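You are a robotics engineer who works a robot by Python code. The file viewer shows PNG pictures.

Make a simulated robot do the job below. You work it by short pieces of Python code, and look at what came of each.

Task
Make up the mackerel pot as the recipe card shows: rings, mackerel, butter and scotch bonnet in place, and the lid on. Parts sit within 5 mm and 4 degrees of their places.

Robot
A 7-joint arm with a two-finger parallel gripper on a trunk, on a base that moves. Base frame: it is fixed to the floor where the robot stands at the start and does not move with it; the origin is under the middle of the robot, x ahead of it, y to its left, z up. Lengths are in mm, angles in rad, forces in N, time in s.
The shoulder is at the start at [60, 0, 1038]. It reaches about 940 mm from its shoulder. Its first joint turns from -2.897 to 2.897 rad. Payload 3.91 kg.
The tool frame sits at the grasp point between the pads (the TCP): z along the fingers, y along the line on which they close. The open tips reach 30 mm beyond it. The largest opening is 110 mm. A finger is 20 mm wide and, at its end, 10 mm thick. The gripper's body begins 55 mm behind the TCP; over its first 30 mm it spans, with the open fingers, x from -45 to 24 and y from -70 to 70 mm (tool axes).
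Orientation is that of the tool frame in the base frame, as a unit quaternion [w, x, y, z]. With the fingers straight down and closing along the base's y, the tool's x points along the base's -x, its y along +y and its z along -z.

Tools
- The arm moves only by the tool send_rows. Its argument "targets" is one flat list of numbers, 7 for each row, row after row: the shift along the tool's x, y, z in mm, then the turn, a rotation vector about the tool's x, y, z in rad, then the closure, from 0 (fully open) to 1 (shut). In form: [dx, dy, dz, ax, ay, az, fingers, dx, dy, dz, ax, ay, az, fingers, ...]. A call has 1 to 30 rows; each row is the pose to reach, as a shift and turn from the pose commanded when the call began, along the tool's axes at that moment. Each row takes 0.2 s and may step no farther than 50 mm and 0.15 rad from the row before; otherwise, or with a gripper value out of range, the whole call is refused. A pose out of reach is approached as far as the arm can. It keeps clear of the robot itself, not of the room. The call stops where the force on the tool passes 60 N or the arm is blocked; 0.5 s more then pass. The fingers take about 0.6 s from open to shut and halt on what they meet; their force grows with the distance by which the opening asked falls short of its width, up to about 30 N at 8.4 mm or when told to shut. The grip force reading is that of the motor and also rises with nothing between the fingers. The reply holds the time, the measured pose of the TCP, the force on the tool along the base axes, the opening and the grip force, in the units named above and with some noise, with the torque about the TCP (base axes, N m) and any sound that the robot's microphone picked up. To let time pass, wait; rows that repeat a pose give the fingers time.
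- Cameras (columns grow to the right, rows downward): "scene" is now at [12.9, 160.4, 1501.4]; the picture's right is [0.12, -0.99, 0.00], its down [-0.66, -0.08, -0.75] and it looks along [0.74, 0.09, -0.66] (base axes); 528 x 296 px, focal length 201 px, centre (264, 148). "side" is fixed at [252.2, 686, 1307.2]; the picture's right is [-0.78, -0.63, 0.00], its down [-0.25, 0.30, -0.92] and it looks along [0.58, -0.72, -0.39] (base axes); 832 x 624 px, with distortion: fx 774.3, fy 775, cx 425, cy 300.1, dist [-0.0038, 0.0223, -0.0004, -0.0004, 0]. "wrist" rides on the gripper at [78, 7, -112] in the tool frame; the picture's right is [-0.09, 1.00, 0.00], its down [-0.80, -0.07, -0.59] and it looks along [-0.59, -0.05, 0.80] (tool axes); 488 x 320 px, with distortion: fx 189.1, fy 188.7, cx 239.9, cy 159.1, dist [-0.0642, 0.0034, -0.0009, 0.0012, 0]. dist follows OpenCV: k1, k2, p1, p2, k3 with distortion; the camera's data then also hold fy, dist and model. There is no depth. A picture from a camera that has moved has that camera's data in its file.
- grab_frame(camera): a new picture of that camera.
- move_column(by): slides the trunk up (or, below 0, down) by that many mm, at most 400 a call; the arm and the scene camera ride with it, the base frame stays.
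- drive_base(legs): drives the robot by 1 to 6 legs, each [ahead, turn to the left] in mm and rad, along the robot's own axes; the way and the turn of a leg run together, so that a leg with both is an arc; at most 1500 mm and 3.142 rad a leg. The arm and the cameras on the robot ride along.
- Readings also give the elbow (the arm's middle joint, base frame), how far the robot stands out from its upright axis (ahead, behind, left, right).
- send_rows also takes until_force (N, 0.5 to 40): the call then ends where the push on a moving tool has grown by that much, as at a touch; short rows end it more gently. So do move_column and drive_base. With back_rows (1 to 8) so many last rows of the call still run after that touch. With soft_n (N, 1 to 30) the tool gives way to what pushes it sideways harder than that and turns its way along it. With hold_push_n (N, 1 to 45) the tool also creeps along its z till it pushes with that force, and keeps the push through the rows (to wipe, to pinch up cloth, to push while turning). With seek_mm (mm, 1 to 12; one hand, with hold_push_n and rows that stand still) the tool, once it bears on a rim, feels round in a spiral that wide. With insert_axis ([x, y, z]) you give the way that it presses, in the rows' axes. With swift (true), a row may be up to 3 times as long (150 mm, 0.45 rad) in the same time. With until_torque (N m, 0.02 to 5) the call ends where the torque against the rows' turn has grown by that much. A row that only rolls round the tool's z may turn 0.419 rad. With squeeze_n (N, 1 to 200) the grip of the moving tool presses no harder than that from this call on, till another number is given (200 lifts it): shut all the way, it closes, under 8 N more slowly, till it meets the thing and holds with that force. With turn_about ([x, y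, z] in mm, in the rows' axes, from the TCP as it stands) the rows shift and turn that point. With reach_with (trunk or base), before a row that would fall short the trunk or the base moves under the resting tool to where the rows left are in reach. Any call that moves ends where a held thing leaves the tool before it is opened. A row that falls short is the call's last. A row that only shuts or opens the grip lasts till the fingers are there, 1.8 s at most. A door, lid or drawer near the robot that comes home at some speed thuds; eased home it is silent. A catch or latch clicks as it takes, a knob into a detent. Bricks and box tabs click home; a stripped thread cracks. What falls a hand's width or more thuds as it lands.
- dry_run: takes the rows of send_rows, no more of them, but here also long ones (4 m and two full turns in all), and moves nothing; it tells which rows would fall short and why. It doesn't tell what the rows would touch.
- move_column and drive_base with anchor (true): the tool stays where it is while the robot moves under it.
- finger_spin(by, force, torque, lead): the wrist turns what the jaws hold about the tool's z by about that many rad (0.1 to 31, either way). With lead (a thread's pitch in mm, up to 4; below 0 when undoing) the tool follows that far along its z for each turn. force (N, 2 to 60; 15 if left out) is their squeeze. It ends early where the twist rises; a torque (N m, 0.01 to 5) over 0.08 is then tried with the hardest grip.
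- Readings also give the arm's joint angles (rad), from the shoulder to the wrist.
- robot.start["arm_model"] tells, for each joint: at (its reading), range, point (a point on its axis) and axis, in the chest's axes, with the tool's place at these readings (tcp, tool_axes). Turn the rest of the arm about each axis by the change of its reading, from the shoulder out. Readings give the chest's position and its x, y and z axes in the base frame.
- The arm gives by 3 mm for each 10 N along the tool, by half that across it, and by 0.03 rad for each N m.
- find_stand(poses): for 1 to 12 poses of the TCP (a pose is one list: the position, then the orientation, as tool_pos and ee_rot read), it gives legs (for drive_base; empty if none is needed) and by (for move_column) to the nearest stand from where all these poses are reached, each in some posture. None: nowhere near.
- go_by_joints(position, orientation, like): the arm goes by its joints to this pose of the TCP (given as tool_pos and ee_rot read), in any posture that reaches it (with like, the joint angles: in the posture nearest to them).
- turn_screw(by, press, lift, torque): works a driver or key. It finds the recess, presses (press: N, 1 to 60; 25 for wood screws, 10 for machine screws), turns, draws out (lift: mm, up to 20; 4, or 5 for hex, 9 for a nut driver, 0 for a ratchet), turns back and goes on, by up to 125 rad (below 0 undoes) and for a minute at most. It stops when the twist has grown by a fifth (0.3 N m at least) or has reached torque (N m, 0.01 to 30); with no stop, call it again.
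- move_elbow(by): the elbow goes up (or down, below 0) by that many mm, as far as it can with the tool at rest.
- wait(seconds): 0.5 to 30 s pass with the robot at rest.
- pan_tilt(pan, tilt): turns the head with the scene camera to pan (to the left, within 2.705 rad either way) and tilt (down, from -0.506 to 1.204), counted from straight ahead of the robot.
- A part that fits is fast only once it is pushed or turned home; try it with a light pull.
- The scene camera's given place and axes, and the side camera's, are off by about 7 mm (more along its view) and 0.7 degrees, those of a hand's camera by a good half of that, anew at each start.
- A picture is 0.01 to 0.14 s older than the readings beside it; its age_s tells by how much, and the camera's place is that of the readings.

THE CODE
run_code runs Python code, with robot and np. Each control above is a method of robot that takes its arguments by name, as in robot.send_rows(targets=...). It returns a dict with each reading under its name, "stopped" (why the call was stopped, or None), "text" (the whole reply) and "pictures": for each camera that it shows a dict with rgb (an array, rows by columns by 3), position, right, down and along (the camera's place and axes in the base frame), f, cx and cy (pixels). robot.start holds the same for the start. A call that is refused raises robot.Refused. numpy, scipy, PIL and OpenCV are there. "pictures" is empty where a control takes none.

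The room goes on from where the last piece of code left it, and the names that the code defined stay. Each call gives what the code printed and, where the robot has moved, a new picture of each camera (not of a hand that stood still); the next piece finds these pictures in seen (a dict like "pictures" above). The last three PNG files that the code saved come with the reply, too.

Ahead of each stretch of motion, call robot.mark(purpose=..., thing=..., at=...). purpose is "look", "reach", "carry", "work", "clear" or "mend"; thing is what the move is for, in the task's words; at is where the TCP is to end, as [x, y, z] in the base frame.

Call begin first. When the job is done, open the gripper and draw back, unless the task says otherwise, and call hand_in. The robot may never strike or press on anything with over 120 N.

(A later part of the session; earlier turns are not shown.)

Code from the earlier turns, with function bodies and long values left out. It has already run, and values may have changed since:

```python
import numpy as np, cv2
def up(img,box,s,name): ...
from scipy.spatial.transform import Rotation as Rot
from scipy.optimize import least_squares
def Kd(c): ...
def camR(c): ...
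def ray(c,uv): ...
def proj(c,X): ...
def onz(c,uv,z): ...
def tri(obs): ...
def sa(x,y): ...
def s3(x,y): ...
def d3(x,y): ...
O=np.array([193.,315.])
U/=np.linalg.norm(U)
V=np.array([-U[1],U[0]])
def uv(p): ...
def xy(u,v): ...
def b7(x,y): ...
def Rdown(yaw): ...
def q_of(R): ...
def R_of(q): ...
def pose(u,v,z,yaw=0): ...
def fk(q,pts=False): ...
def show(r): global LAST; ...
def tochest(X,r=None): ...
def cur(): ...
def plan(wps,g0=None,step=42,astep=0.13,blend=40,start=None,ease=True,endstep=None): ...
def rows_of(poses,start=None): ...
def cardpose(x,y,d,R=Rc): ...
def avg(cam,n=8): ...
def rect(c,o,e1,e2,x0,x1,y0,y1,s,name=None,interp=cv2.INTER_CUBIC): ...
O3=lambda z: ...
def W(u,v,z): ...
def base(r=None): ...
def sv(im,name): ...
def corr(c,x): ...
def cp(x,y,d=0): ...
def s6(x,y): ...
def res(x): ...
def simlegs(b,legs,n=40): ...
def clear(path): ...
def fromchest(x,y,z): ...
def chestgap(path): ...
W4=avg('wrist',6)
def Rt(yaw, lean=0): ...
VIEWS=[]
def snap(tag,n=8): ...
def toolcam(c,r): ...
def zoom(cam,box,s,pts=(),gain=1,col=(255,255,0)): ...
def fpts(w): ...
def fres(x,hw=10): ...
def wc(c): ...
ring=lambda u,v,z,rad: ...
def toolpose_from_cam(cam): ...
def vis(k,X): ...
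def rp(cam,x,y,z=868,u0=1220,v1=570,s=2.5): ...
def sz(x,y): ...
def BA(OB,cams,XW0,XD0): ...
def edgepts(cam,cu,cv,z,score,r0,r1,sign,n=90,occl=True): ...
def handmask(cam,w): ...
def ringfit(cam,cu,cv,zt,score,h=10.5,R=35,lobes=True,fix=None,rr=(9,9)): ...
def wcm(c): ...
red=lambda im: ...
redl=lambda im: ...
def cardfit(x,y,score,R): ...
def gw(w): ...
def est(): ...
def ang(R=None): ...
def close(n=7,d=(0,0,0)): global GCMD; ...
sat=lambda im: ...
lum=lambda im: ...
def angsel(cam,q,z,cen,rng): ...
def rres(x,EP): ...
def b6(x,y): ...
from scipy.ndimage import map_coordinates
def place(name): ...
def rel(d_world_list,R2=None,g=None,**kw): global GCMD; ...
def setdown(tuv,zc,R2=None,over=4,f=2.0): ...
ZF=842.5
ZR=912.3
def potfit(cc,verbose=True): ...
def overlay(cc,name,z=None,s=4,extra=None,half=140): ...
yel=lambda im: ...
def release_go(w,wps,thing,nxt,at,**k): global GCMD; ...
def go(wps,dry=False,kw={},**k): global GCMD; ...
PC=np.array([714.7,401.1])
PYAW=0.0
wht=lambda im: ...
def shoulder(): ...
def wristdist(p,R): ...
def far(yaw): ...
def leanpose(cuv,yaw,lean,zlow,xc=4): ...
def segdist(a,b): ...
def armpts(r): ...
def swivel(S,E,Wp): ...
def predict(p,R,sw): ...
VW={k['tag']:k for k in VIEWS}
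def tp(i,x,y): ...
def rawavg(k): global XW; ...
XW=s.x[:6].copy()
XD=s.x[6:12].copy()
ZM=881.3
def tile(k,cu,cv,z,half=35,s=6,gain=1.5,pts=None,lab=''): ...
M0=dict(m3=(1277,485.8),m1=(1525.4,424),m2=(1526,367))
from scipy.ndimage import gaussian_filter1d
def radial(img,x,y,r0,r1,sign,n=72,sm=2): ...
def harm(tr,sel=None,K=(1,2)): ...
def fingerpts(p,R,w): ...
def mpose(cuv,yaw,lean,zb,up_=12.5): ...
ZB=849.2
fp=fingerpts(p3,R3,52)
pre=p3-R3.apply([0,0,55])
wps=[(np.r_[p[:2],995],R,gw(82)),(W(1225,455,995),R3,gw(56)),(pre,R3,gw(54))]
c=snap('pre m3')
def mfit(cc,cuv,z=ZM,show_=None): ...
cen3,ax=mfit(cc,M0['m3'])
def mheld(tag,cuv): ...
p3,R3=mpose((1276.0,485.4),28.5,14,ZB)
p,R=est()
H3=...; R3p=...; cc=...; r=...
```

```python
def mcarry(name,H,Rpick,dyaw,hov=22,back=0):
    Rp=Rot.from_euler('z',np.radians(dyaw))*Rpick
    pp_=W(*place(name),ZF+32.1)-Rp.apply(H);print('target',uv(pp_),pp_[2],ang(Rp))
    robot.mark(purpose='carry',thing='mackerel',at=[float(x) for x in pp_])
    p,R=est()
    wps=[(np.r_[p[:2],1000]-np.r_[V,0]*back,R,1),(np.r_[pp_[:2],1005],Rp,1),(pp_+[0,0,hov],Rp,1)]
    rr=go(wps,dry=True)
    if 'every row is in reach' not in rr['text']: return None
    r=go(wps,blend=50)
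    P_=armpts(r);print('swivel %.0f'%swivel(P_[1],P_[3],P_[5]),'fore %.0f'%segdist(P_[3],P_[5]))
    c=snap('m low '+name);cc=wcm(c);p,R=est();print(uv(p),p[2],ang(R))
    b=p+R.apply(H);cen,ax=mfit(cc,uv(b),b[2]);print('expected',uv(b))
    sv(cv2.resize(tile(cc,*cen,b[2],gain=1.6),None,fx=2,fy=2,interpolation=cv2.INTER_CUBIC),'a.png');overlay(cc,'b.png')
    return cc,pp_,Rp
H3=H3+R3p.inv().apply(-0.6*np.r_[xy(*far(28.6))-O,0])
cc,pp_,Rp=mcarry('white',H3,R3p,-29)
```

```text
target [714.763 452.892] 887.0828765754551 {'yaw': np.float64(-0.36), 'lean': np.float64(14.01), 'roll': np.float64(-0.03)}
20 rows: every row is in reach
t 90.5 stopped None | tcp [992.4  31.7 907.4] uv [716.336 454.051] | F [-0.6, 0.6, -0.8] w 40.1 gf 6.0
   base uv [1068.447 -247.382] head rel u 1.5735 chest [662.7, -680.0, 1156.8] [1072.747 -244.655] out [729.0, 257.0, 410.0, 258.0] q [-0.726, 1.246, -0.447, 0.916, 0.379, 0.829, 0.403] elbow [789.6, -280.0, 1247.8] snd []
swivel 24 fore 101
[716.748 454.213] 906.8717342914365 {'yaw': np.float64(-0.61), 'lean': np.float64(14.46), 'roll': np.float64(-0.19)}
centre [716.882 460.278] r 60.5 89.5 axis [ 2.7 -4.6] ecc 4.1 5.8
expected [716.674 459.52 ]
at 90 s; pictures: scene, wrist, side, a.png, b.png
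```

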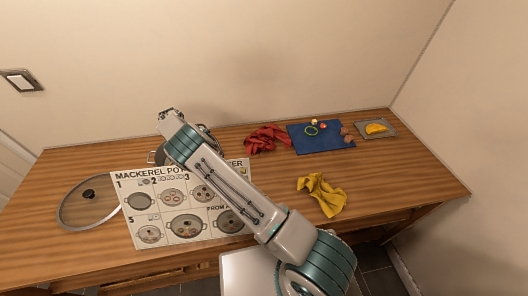

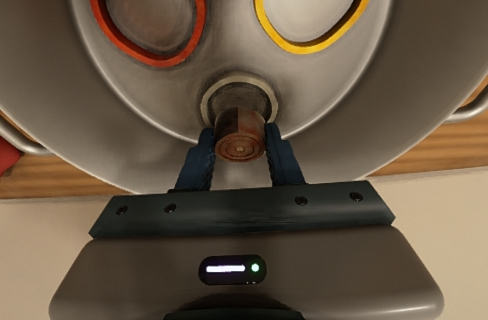

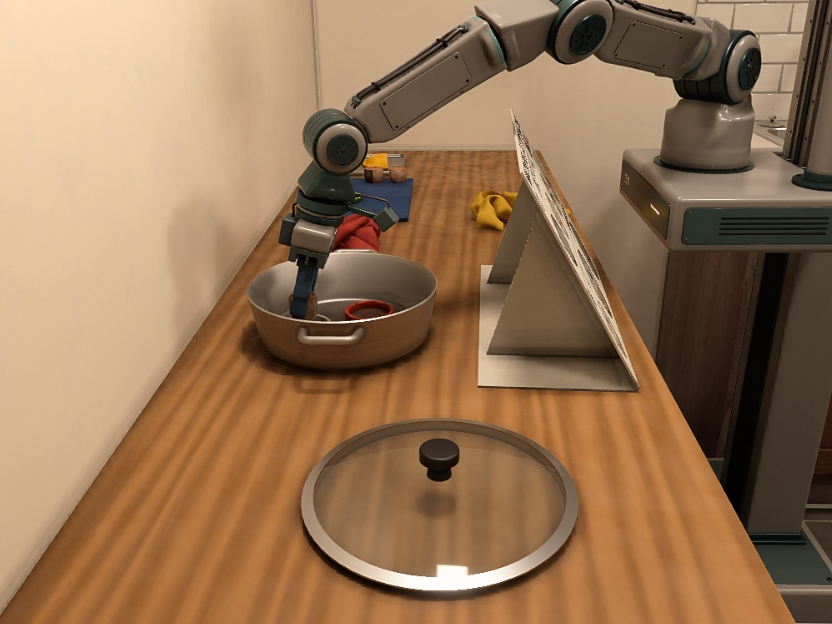

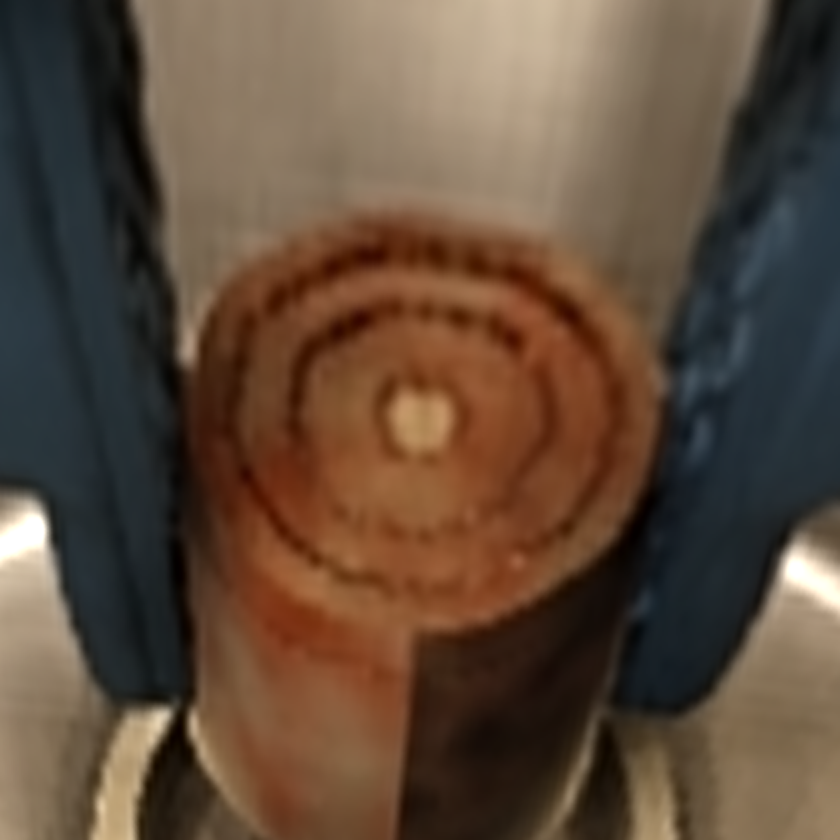

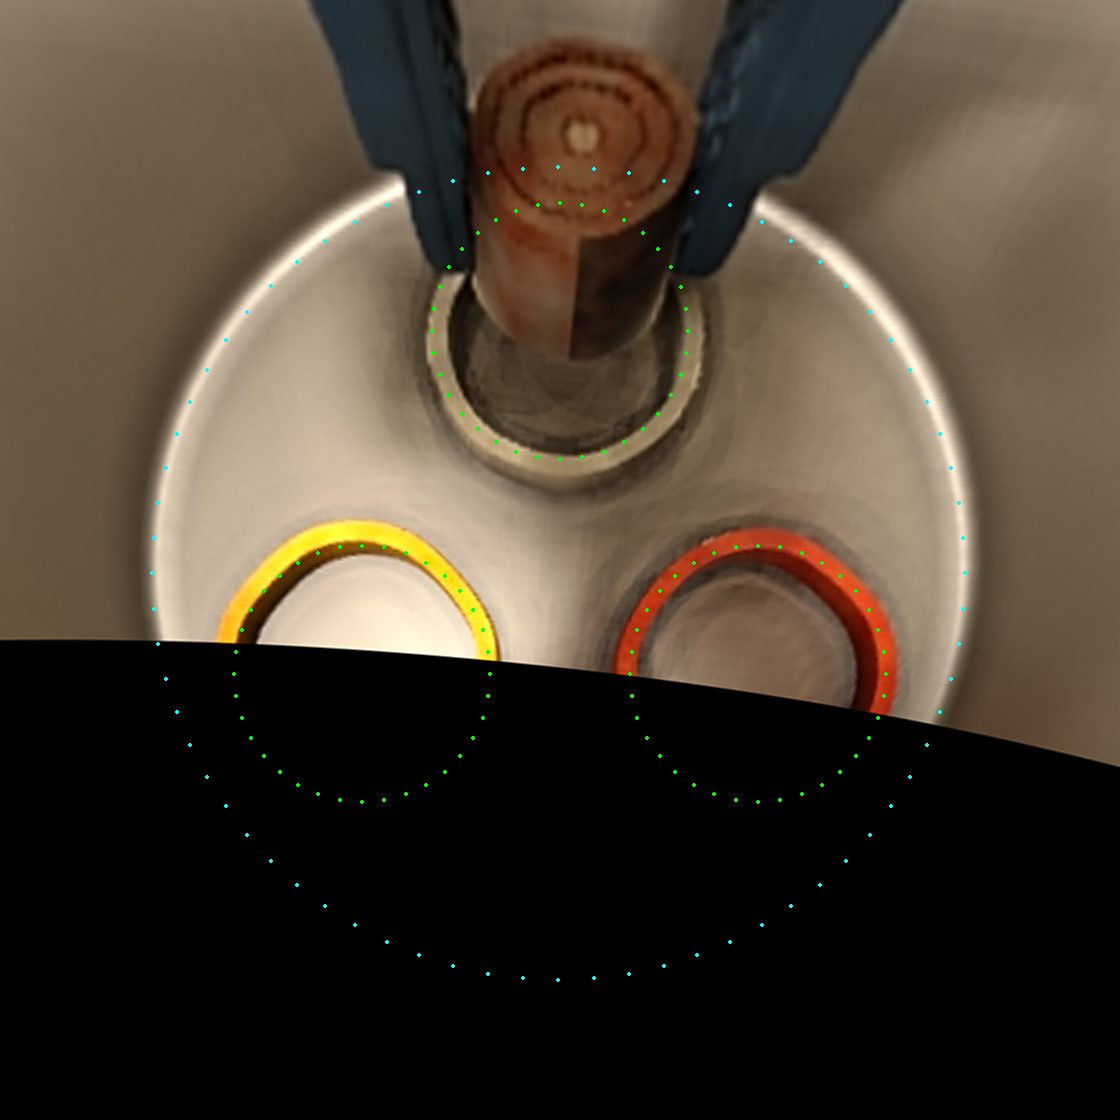

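```python
def ringmid(cam,cuv,score,z=None,Rm=32.1,lobe=0.62,free=False,thr=.6):
    z=ZF+10.2 if z is None else z
    im=score(cam.get('rgbf',cam['rgb']).astype(np.float32));out=[];rs=np.arange(Rm-9,Rm+9,.2)
    for t in np.linspace(0,2*np.pi,90,endpoint=False):
        Pw=np.c_[O+np.outer(cuv[0]+rs*np.cos(t),U)+np.outer(cuv[1]+rs*np.sin(t),V),np.full(len(rs),z)];q=proj(cam,Pw)
        if ((Pw-cam['position'])@cam['along']).min()<10 or q.min()<1 or q[:,0].max()>im.shape[1]-2 or q[:,1].max()>im.shape[0]-2: continue
        if 'mask' in cam and cam['mask'][q[:,1].astype(int),q[:,0].astype(int)].any(): continue
        pr=map_coordinates(im,[q[:,1],q[:,0]],order=1);lo=np.percentile(pr,25);w=np.clip(pr-(lo+(pr.max()-lo)*thr),0,None)
        wd=(w>0).sum()*.2
        if 2.5<wd<6.5 and w[0]==0 and w[-1]==0: out.append((t,(w*rs).sum()/w.sum()))
    if len(out)<12: return None
    t,r_=np.array(out).T;Pp=np.c_[r_*np.cos(t),r_*np.sin(t)]
    def res(x):
        d=Pp-x[:2];return np.r_[np.hypot(*d.T)-x[2]-lobe*np.cos(4*np.arctan2(d[:,1],d[:,0])),(x[2]-Rm)*(0.01 if free else 10)]
    s=least_squares(res,[0,0,Rm],loss='cauchy',f_scale=.4)
    return s.x.round(2),len(t),np.median(abs(s.fun)).round(2)
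ysc=lambda im:im[...,0]+im[...,1]-2*im[...,2];rsc=lambda im:im[...,0]-im[...,1]
VW={k['tag']:k for k in VIEWS}
for t in('red down','yellow down','white low','white down','m low white'):
    k=wcm(VW[t]);print(t)
    for n,sc_ in(('yellow',ysc),('red',rsc)):
        print('   ',n,ringmid(k,place(n),sc_),ringmid(k,place(n),sc_,free=True))
print(ringmid(cc,place('white'),lum,Rm=32.6,lobe=0))
print(potfit(cc))
D5=corr(avg('side',4),XD);Dn=corr(VW['pre m3']['side'],XD)
sv(zoom(Dn,(265,285,425,335),9,np.vstack([proj(Dn,ring(*place(n),ZF+10.2,32.2)) for n in('red','white','yellow')]),1.3),'a.png')
```

```text
red down
    yellow None None
    red (array([ 0.22, -1.13, 31.77]), 61, np.float64(0.19)) (array([ 0.22, -1.14, 31.75]), 61, np.float64(0.19))
yellow down
    yellow (array([-1.63,  0.24, 31.61]), 60, np.float64(0.14)) (array([-1.63,  0.24, 31.6 ]), 60, np.float64(0.13))
    red None None
white low
    yellow (array([-3.35,  2.6 , 32.28]), 70, np.float64(0.1)) (array([-3.34,  2.59, 32.3 ]), 70, np.float64(0.09))
    red (array([-0.68,  0.4 , 32.1 ]), 28, np.float64(0.07)) (array([-0.78,  0.61, 31.89]), 28, np.float64(0.09))
white down
    yellow (array([-3.94,  2.48, 32.33]), 90, np.float64(0.11)) (array([-3.95,  2.48, 32.34]), 90, np.float64(0.11))
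    red (array([-1.12,  0.43, 32.1 ]), 35, np.float64(0.12)) (array([-1.1 ,  0.42, 32.12]), 35, np.float64(0.12))
m low white
    yellow (array([-1.56,  2.81, 32.1 ]), 36, np.float64(0.11)) (array([-1.54,  2.95, 31.99]), 36, np.float64(0.1))
    red (array([-0.16,  0.71, 32.08]), 48, np.float64(0.14)) (array([-0.11,  1.01, 31.83]), 48, np.float64(0.11))
(array([ 1.55, -0.85, 32.58]), 42, np.float64(0.26))
pot z 912.3 [715.079 406.504] n 46 med 0.18
pot z 842.5 [715.608 406.346] n 101 med 0.39
[array([715.079, 406.504]), array([715.608, 406.346])]
at 90 s; pictures: a.png
```

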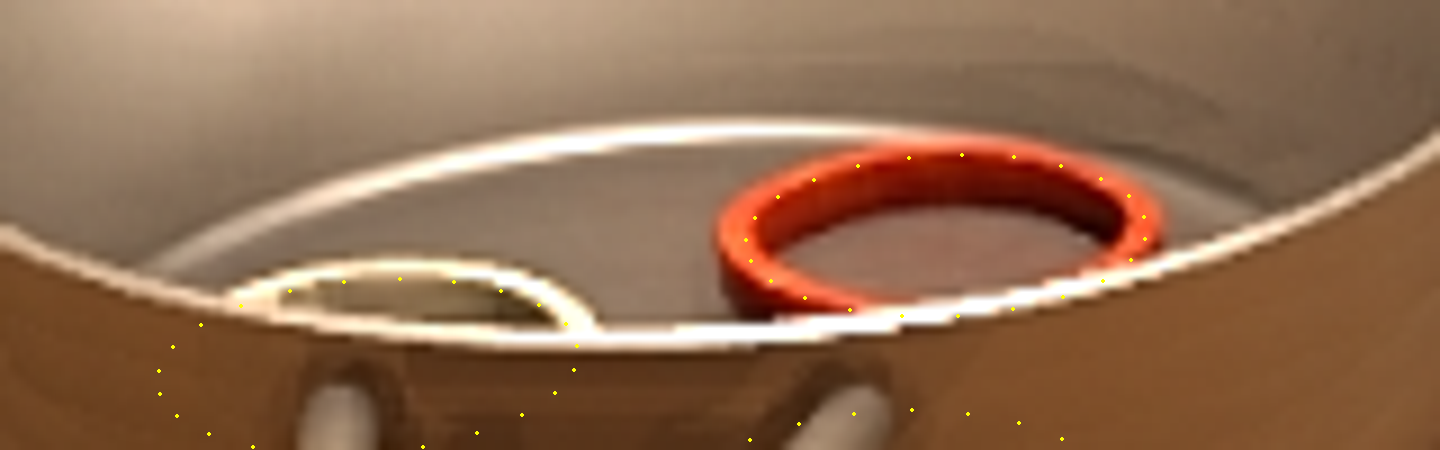

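```python
def ringpts(cam,cuv,score,z=None,Rm=32.1,thr=.6):
    z=ZF+10.2 if z is None else z
    im=score(cam.get('rgbf',cam['rgb']).astype(np.float32));out=[];rs=np.arange(Rm-9,Rm+9,.2)
    for t in np.linspace(0,2*np.pi,60,endpoint=False):
        Pw=np.c_[O+np.outer(cuv[0]+rs*np.cos(t),U)+np.outer(cuv[1]+rs*np.sin(t),V),np.full(len(rs),z)];q=proj(cam,Pw)
        if ((Pw-cam['position'])@cam['along']).min()<10 or q.min()<1 or q[:,0].max()>im.shape[1]-2 or q[:,1].max()>im.shape[0]-2: continue
        if 'mask' in cam and cam['mask'][q[:,1].astype(int),q[:,0].astype(int)].any(): continue
        pr=map_coordinates(im,[q[:,1],q[:,0]],order=1);lo=np.percentile(pr,25);w=np.clip(pr-(lo+(pr.max()-lo)*thr),0,None);wd=(w>0).sum()*.2
        if 2.5<wd<6.5 and w[0]==0 and w[-1]==0: out.append((w[:,None]*q).sum(0)/w.sum())
    return np.array(out)
def rimpts(k):
    try: e=edgepts(k,*PC,ZR,sat,121,140,1,n=180)
    except Exception: return np.zeros((0,2))
    X=onz(k,e,ZR);return e[(X-k['position'])@k['along']>10]
tags=['red over pot','red low','red down','yellow low','yellow down','white low','white down','m low white']
RIM={t:rimpts(wcm(VW[t])) for t in tags}
sv(np.vstack([np.hstack([zoom(VW[t],(0,0,488,220),2,RIM[t],1.3) for t in pr]) for pr in(('red over pot','yellow low'),('white low','m low white'))])[:,:],'a.png')
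```

```text
at 90 s; pictures: a.png
```

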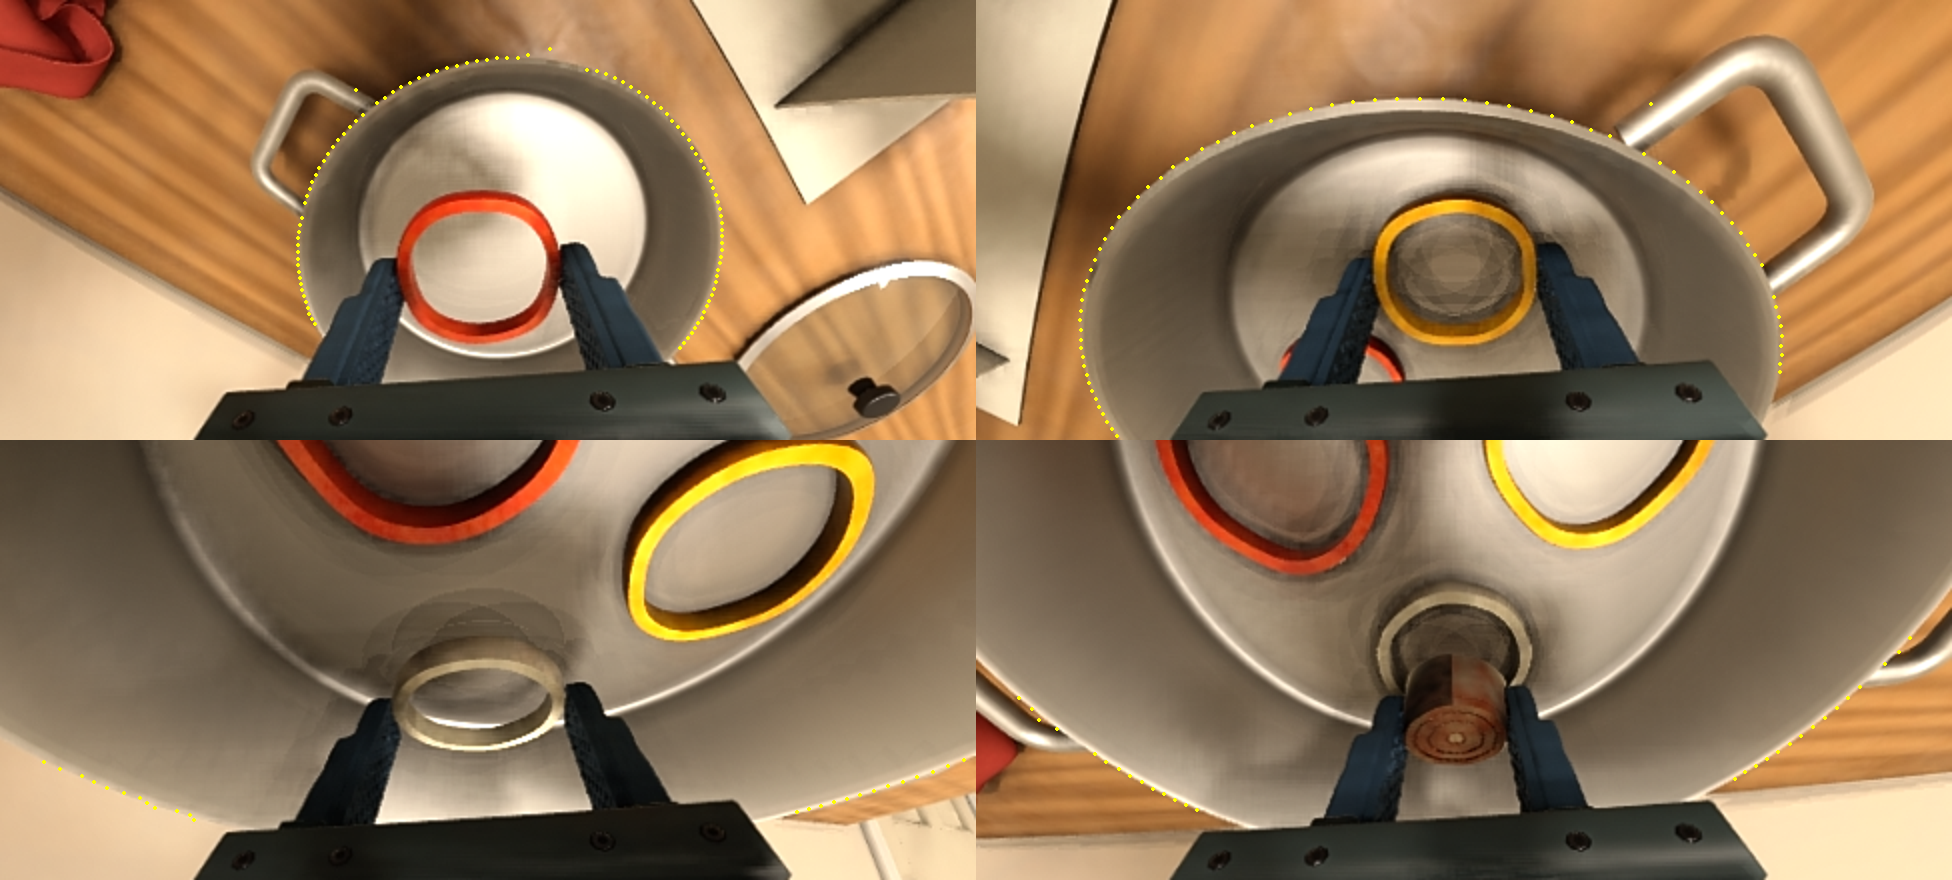

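```python
RP={}
for t in('white low','white down','m low white'):
    k=wcm(VW[t]);RP[t,'yellow']=ringpts(k,place('yellow')+[-2,2],ysc);RP[t,'red']=ringpts(k,place('red'),rsc)
RP['m low white','white']=ringpts(wcm(VW['m low white']),place('white'),lum,Rm=32.6)
RP['red down','red0']=ringpts(wcm(VW['red down']),place('red'),rsc);RP['yellow down','yellow0']=ringpts(wcm(VW['yellow down']),place('yellow'),ysc)
def joint(RIM,RP,rho=None,verbose=True):
    tg=sorted(set(RIM)|{k[0] for k in RP});RAW={t:rawavg(VW[t]) for t in tg};rn=sorted({k[1] for k in RP})
    def res(x):
        pc,R0,zr,rh,Rm,zt,dx=x[:2],x[2],x[3],x[4],x[5],x[6],x[7:13];cs=dict(zip(rn,x[13:13+2*len(rn)].reshape(-1,2)));nv=x[13+2*len(rn):].reshape(-1,6);r=[]
        for i,t in enumerate(tg):
            k=corr(RAW[t],XW+dx+nv[i])
            if t in RIM and len(RIM[t]):
                X=onz(k,RIM[t],zr);d=uv(X)-pc;rad=np.hypot(*d.T);v=X-k['position'];sl=((uv(X)-uv(k['position']))*d).sum(1)/rad/(-v[:,2])
                r.append((rad-R0-rh*np.hypot(1,sl))/np.hypot(1,sl)/.4/np.sqrt(len(rad)/15))
            for n in rn:
                if (t,n) in RP and len(RP[t,n]):
                    d=uv(onz(k,RP[t,n],zt))-cs[n];a=np.arctan2(d[:,1],d[:,0])
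                    r.append((np.hypot(*d.T)-Rm-(0.5 if n=='white' else .62*np.cos(4*a)))/.3/np.sqrt(max(len(a)/15,1)))
        r+=[dx/np.array([.002]*3+[.6,.6,.8]),(nv/np.array([.0015]*3+[.5]*3)).ravel(),[(rh-(rho if rho is not None else 1))/(.01 if rho is not None else 1)]]
        return np.concatenate(r)
    x0=np.r_[PC,126.5,912,1,32,852.7,np.zeros(6),np.concatenate([place(n.rstrip('0')) for n in rn]),np.zeros(6*len(tg))]
    s=least_squares(res,x0,loss='cauchy',f_scale=.7,x_scale='jac');x=s.x
    print('cost %.1f pot'%s.cost,x[:5],'Rm,z',x[5:7],'dXW',x[7:10]*1000,x[10:13])
    for n,c_ in zip(rn,x[13:13+2*len(rn)].reshape(-1,2)): print('  ',n,c_,'off',(c_-x[:2])-(place(n.rstrip('0'))-PC))
    return x
for rho in(0,None): x=joint(RIM,RP,rho)
```

```text
cost 69.7 pot [714.796 400.808 125.814 912.429   1.383] Rm,z [ 31.258 854.618] dXW [ 0.607 -0.573 -1.238] [0.165 0.022 0.016]
   red [762.94  372.967] off [-1.219  0.659]
   red0 [764.784 370.543] off [ 0.625 -1.765]
   white [715.905 454.79 ] off [ 1.109 -3.018]
   yellow [664.469 374.968] off [-0.963  2.66 ]
   yellow0 [662.835 372.529] off [-2.597  0.221]
cost 67.1 pot [714.789 400.811 125.787 912.4     1.419] Rm,z [ 31.255 854.626] dXW [ 0.584 -0.568 -1.245] [0.168 0.019 0.017]
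   red [762.93  372.965] off [-1.222  0.654]
   red0 [764.788 370.534] off [ 0.636 -1.778]
   white [715.898 454.78 ] off [ 1.11  -3.031]
   yellow [664.468 374.966] off [-0.957  2.654]
   yellow0 [662.815 372.521] off [-2.61  0.21]
at 90 s; pictures: none, as the robot has not moved
```

```python
PC=np.array([714.8,401.0])
def place(name):
    d=dict(red=(56.6,-30),yellow=(56.6,210),white=(56.6,90),butter=(0,0),bonnet=(73.9,-89.6))[name]
    a=np.radians(d[1]+PYAW);return PC+d[0]*np.array([np.cos(a),np.sin(a)])
def mdown(name,H,R2,tag):
    t=W(*place(name),ZF+32.1)-R2.apply(H)
    r=setdown(uv(t),t[2],R2,over=4)
    p,R=est();print(uv(t),t[2],'->',uv(p),p[2],ang(R))
    c=snap(tag);cc=wcm(c);b=p+R.apply(H);cen,ax=mfit(cc,uv(b),b[2]);print('off',cen-place(name),uv(b)-place(name))
    sv(cv2.resize(tile(cc,*cen,b[2],gain=1.6),None,fx=2,fy=2,interpolation=cv2.INTER_CUBIC),'a.png');overlay(cc,'b.png');return cc
cc=mdown('white',H3,Rt(0.7,14),'m down white')
```

```text
t 93.2 stopped stopped in row 10: the force on the tool changed by as much as was asked; the commanded pose now lies on the row's line, as far along as the tool got | tcp [989.6  32.2 886.6] uv [714.214 452.157] | F [0.5, -0.3, 0.8] w 40.1 gf 5.4
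   base uv [1068.447 -247.382] head rel u 1.5735 chest [662.6, -680.2, 1156.8] [1072.843 -244.857] out [728.0, 257.0, 414.0, 258.0] q [-0.719, 1.286, -0.433, 0.885, 0.375, 0.824, 0.391] elbow [794.9, -276.4, 1231.0] snd []
[714.952 452.395] 887.0834615052199 -> [713.658 452.319] 886.2018668033845 {'yaw': np.float64(0.79), 'lean': np.float64(13.86), 'roll': np.float64(0.07)}
centre [713.738 458.297] r 59.6 89.5 axis [ 3.6 -3. ] ecc 4.7 6.3
off [-1.062  0.697] [-1.286 -0.106]
at 93 s; pictures: scene, wrist, side, a.png, b.png
```

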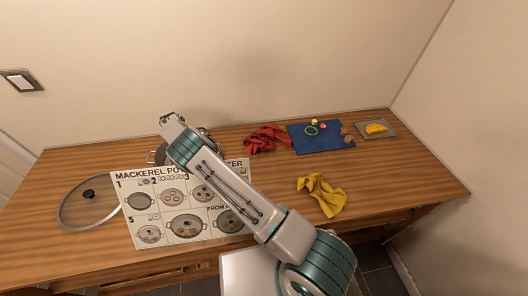

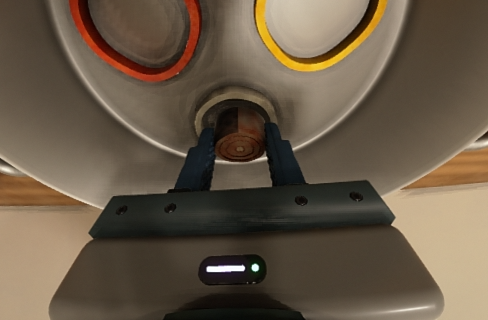

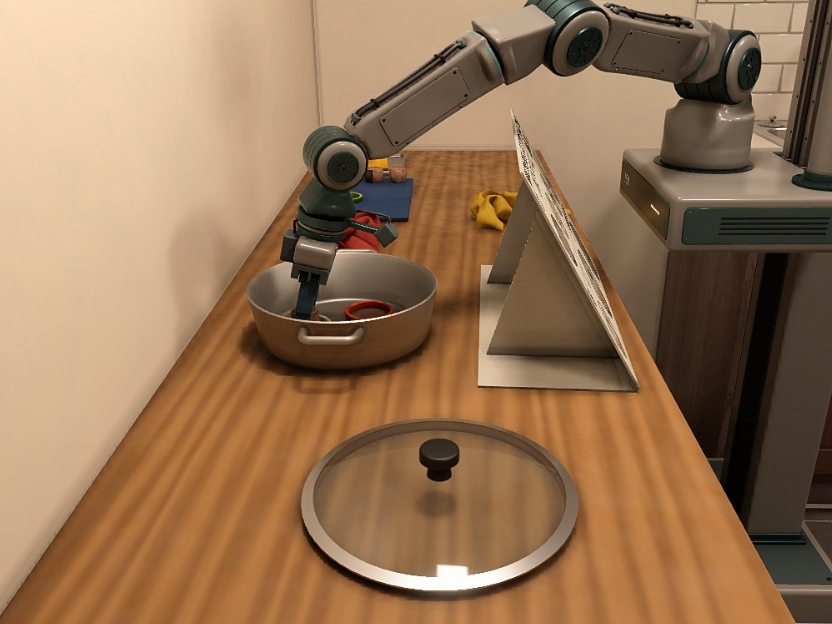

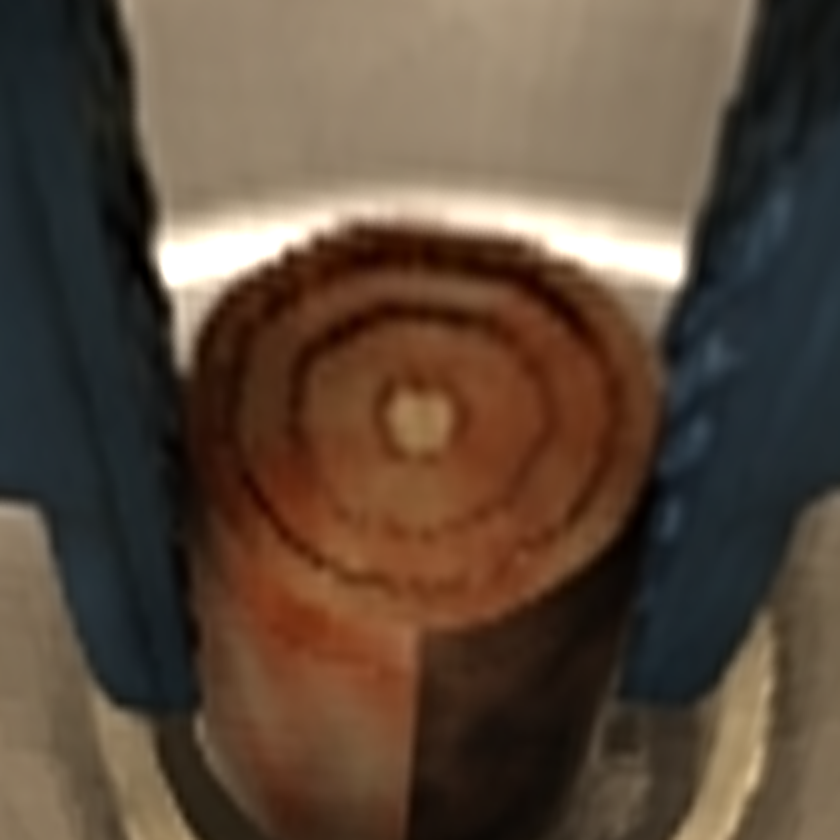

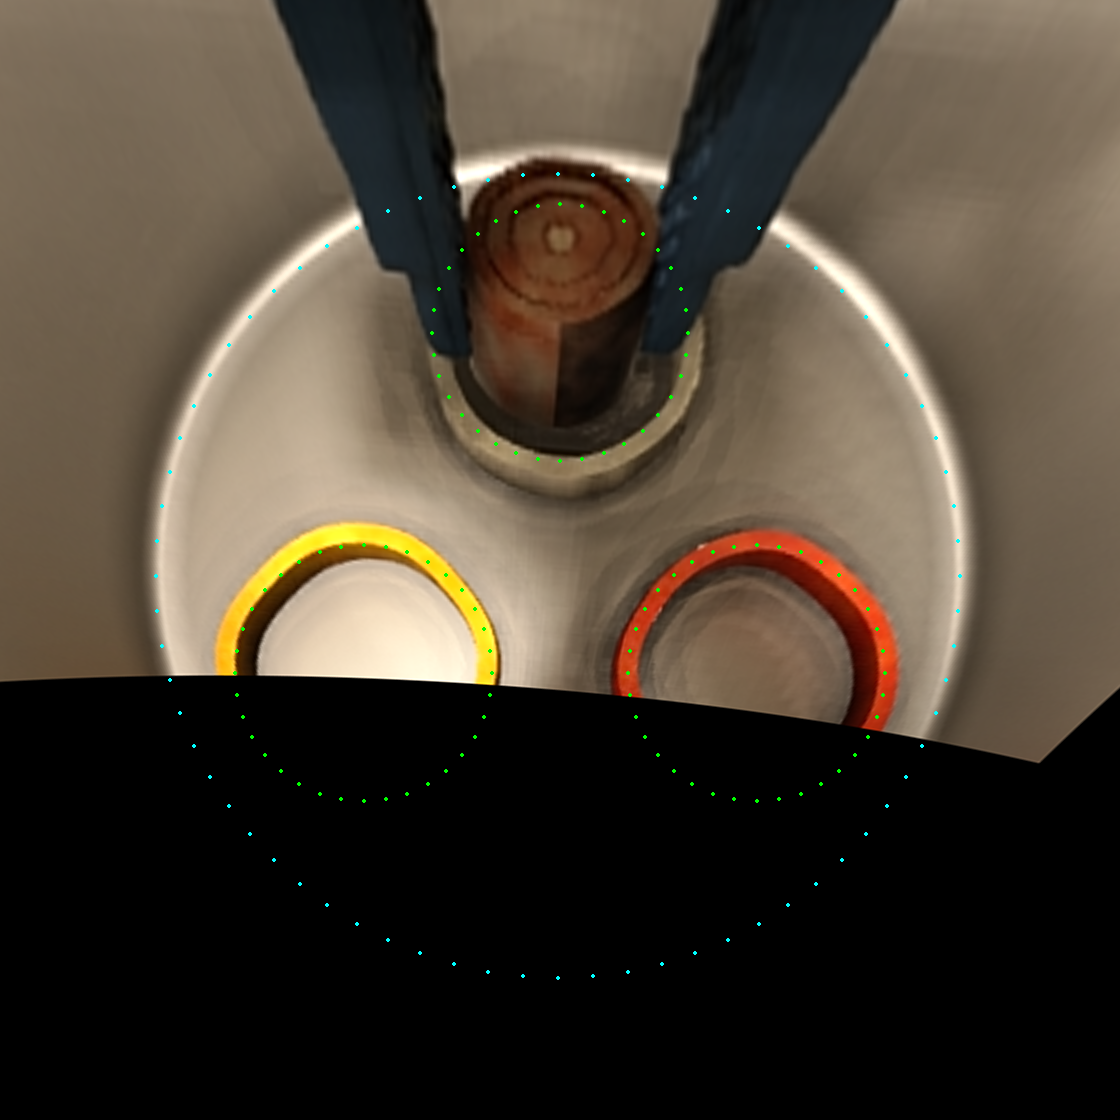

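```python
p,R=est()
p2,R2=mpose((1526.3,368.5),-11.5,8,ZB)
pre=p2-R2.apply([0,0,55])
wps=[(np.r_[p[:2],995],R,gw(48)),(W(1440,375,995),R2,gw(56)),(pre,R2,gw(56))]
r=release_go(48,wps,'mackerel','mackerel',p2,blend=50)
c=snap('pre m2');cc=wcm(c)
cen2,ax=mfit(cc,(1526,368));cen1,ax=mfit(cc,M0['m1'])
VW={k['tag']:k for k in VIEWS}
for t in('at red','pre white'): mfit(wc(VW[t]),(1526,368))
sv(cv2.resize(tile(cc,*cen2,ZM,gain=1.4),None,fx=2,fy=2,interpolation=cv2.INTER_CUBIC),'a.png')
```

```text
t 93.8 stopped None | tcp [989.5  32.6 887.6] uv [713.838 452.325] | F [-0.2, 0.2, -0.4] w 47.9 gf 0.0
   base uv [1068.447 -247.382] head rel u 1.5735 chest [662.6, -680.1, 1156.8] [1072.764 -244.795] out [728.0, 257.0, 413.0, 258.0] q [-0.719, 1.285, -0.433, 0.888, 0.375, 0.822, 0.389] elbow [794.0, -277.8, 1234.2] snd []
t 99.1 stopped None | tcp [1414.8 -662.7  947.7] uv [1523.39   357.736] | F [-0.6, -0.1, 0.3] w 55.5 gf 0.0
   base uv [1068.447 -247.382] head rel u 1.5735 chest [662.7, -680.2, 1157.2] [1072.905 -244.778] out [640.0, 257.0, 258.0, 510.0] q [0.576, 1.138, -0.318, 0.97, 0.433, 0.974, -0.726] elbow [1070.9, -621.4, 1284.9] snd []
centre [1526.222  368.763] r 60.3 90.2 axis [-8.8 -9. ] ecc 4.6 7.0
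centre [1523.804  423.845] r 60.8 90.7 axis [81.1 86.2] ecc 5.9 9.1
centre [1525.991  368.432] r 60.6 93.4 axis [-10.6  -7.4] ecc 5.1 3.9
centre [1527.595  369.332] r 60.2 90.0 axis [-12.3  -8. ] ecc 5.1 7.6
at 99 s; pictures: scene, wrist, side, a.png
```

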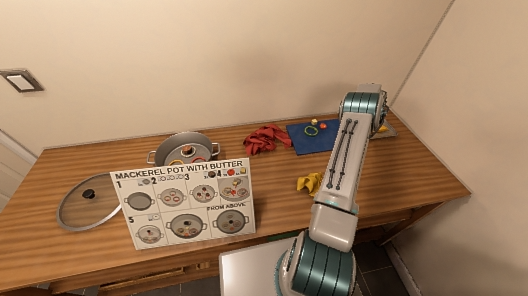

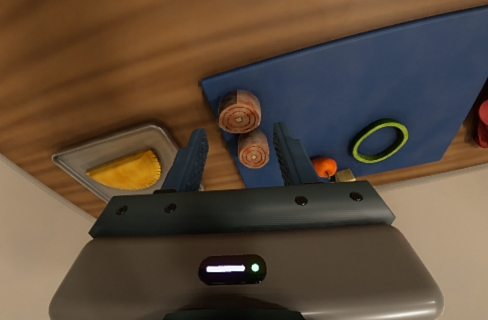

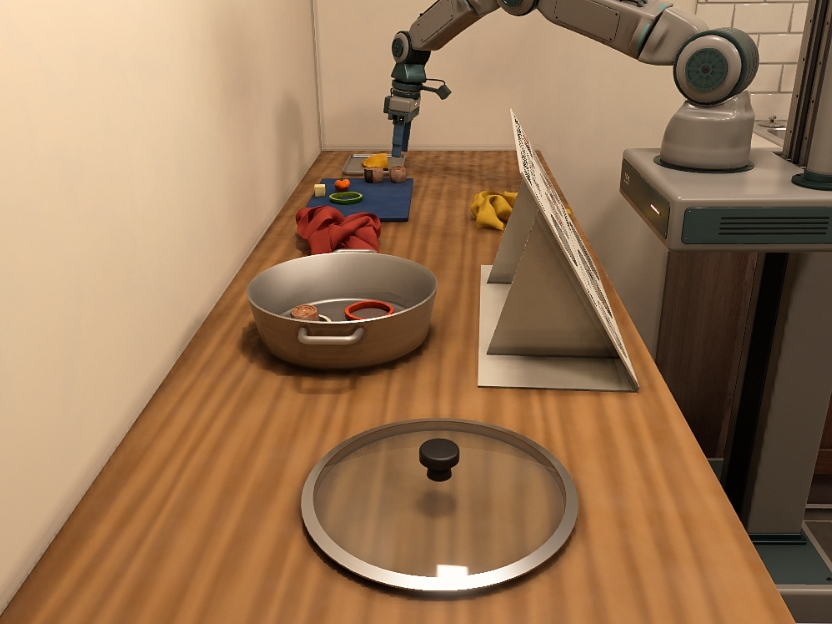

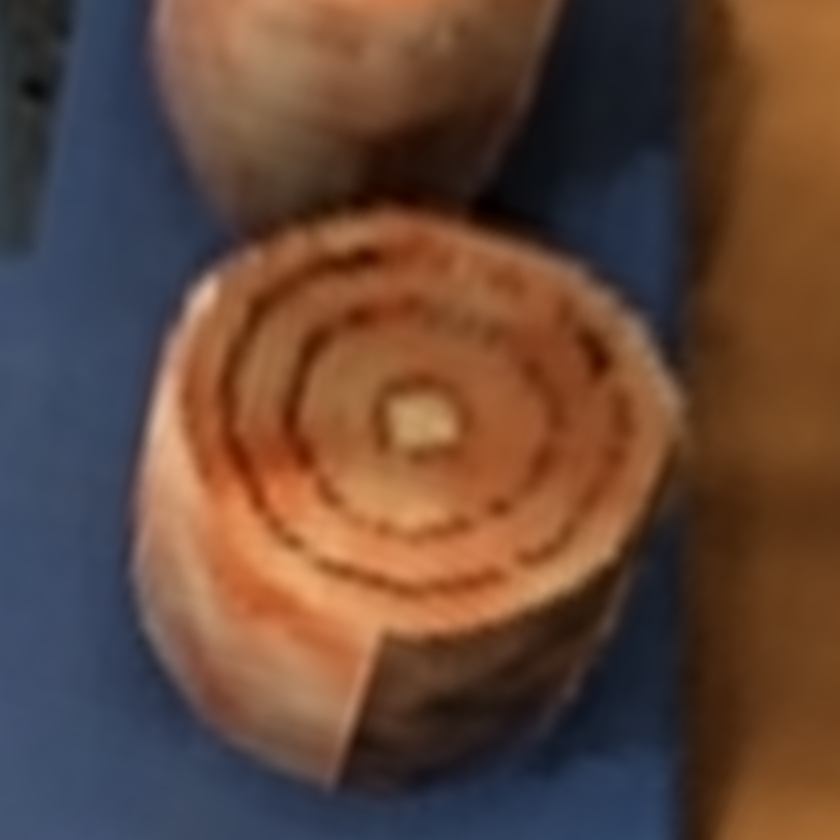

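```python
p2,R2=mpose((1526.2,368.7),-10.4,8,ZB,13.5)
r=go([(p2,R2,gw(56))],step=22)
p,R=est();print(uv(p2),p2[2],'->',uv(p),p[2],ang(R))
if not r['stopped'] and np.linalg.norm(p-p2)<3.5:
    r=close(7)
    cc,H2,R2p=mheld('held m2',(1526,368.7))
```

```text
t 100.4 stopped None | tcp [1423.8 -660.4  894.6] uv [1527.136  366.236] | F [0.7, -0.3, -0.4] w 55.5 gf 0.0
   base uv [1068.447 -247.382] head rel u 1.5735 chest [662.8, -680.4, 1157.2] [1073.124 -244.823] out [646.0, 257.0, 258.0, 513.0] q [0.592, 1.243, -0.295, 0.906, 0.44, 0.923, -0.731] elbow [1079.8, -625.6, 1248.7] snd []
[1525.595  365.403] 893.7997730718478 -> [1526.765  365.361] 893.2544288475742 {'yaw': np.float64(-10.84), 'lean': np.float64(8.33), 'roll': np.float64(-0.1)}
t 101.8 stopped None | tcp [1422.5 -661.6  893.6] uv [1527.278  364.473] | F [0.3, 0.1, 0.9] w 40.2 gf 4.9
   base uv [1068.447 -247.382] head rel u 1.5735 chest [662.8, -680.3, 1157.2] [1073.045 -244.761] out [647.0, 257.0, 258.0, 514.0] q [0.59, 1.243, -0.297, 0.906, 0.436, 0.92, -0.73] elbow [1081.3, -627.3, 1245.1] snd []
centre [1527.696  367.972] r 59.1 87.9 axis [-14.4 -11.6] ecc 4.6 6.0
[1527.055  365.117] 893.3469648501743 {'yaw': np.float64(-10.82), 'lean': np.float64(8.18), 'roll': np.float64(0.22)}
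top centre in hand [-1.18  -0.047 12.341]
at 102 s; pictures: scene, wrist, side, a.png
```

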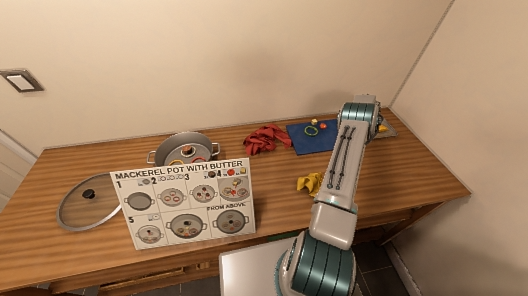

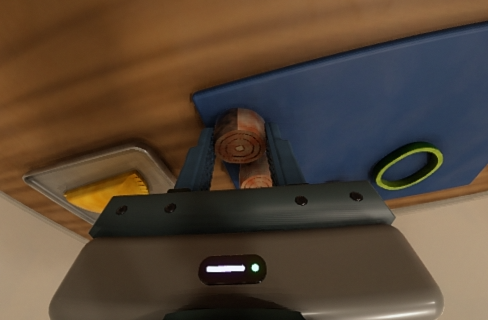

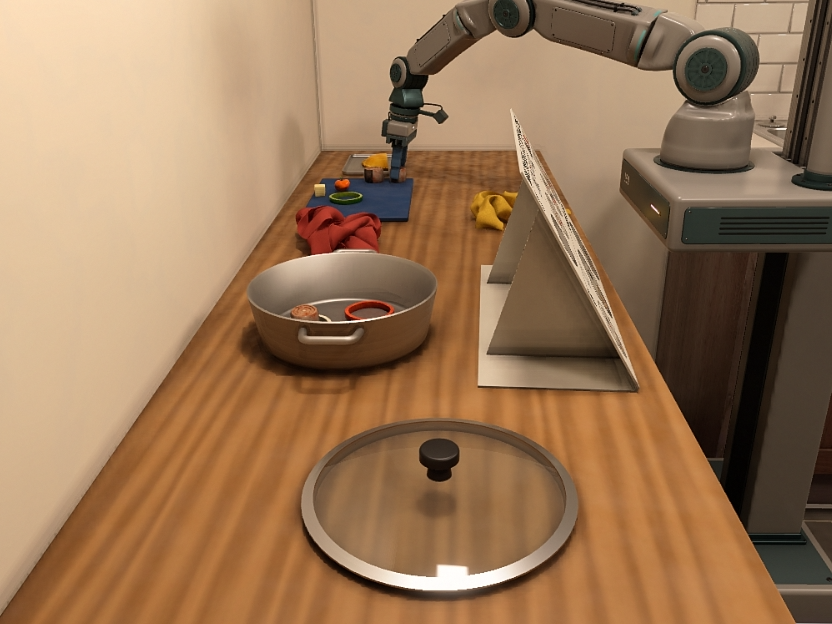

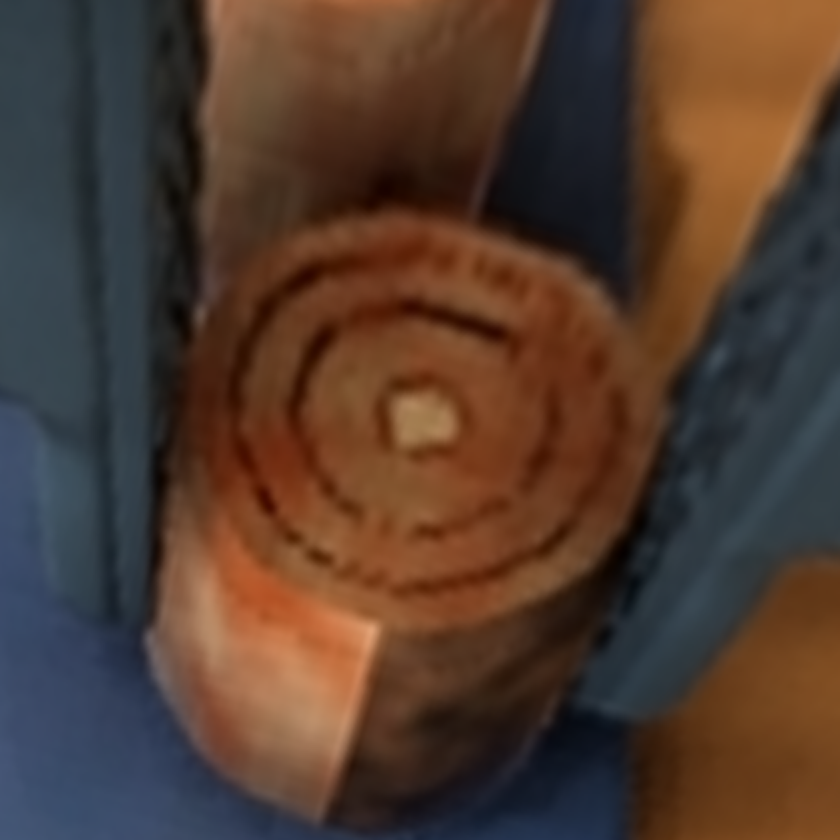

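```python
H2=H2+np.array([-0.5,0,0])
cc,pp_,Rp=mcarry('yellow',H2,R2p,11)
print(ringmid(cc,place('yellow'),ysc),ringmid(cc,place('red'),rsc));potfit(cc)
```

```text
target [665.7  369.28] 886.575799952281 {'yaw': np.float64(0.18), 'lean': np.float64(8.18), 'roll': np.float64(0.22)}
27 rows: every row is in reach
t 107.6 stopped None | tcp [894.   19.  910.9] uv [665.588 368.796] | F [-1.1, -0.8, -0.8] w 40.5 gf 5.1
   base uv [1068.447 -247.382] head rel u 1.5735 chest [662.7, -680.4, 1157.6] [1073.062 -244.902] out [651.0, 257.0, 461.0, 258.0] q [-0.85, 1.152, -0.396, 1.08, 0.361, 0.86, 0.469] elbow [744.8, -282.2, 1281.5] snd []
swivel 21 fore 95
[665.476 368.249] 910.6274123474165 {'yaw': np.float64(0.46), 'lean': np.float64(7.99), 'roll': np.float64(0.04)}
centre [665.511 371.074] r 59.2 88.5 axis [-1.8  1.3] ecc 4.9 6.6
expected [665.504 371.628]
(array([-2.68,  2.27, 32.09]), 56, np.float64(0.11)) (array([-0.51, -0.17, 31.86]), 90, np.float64(0.16))
pot z 912.3 [714.492 402.661] n 77 med 0.16
pot z 842.5 [715.479 404.296] n 157 med 0.3
at 108 s; pictures: scene, wrist, side, a.png, b.png
```

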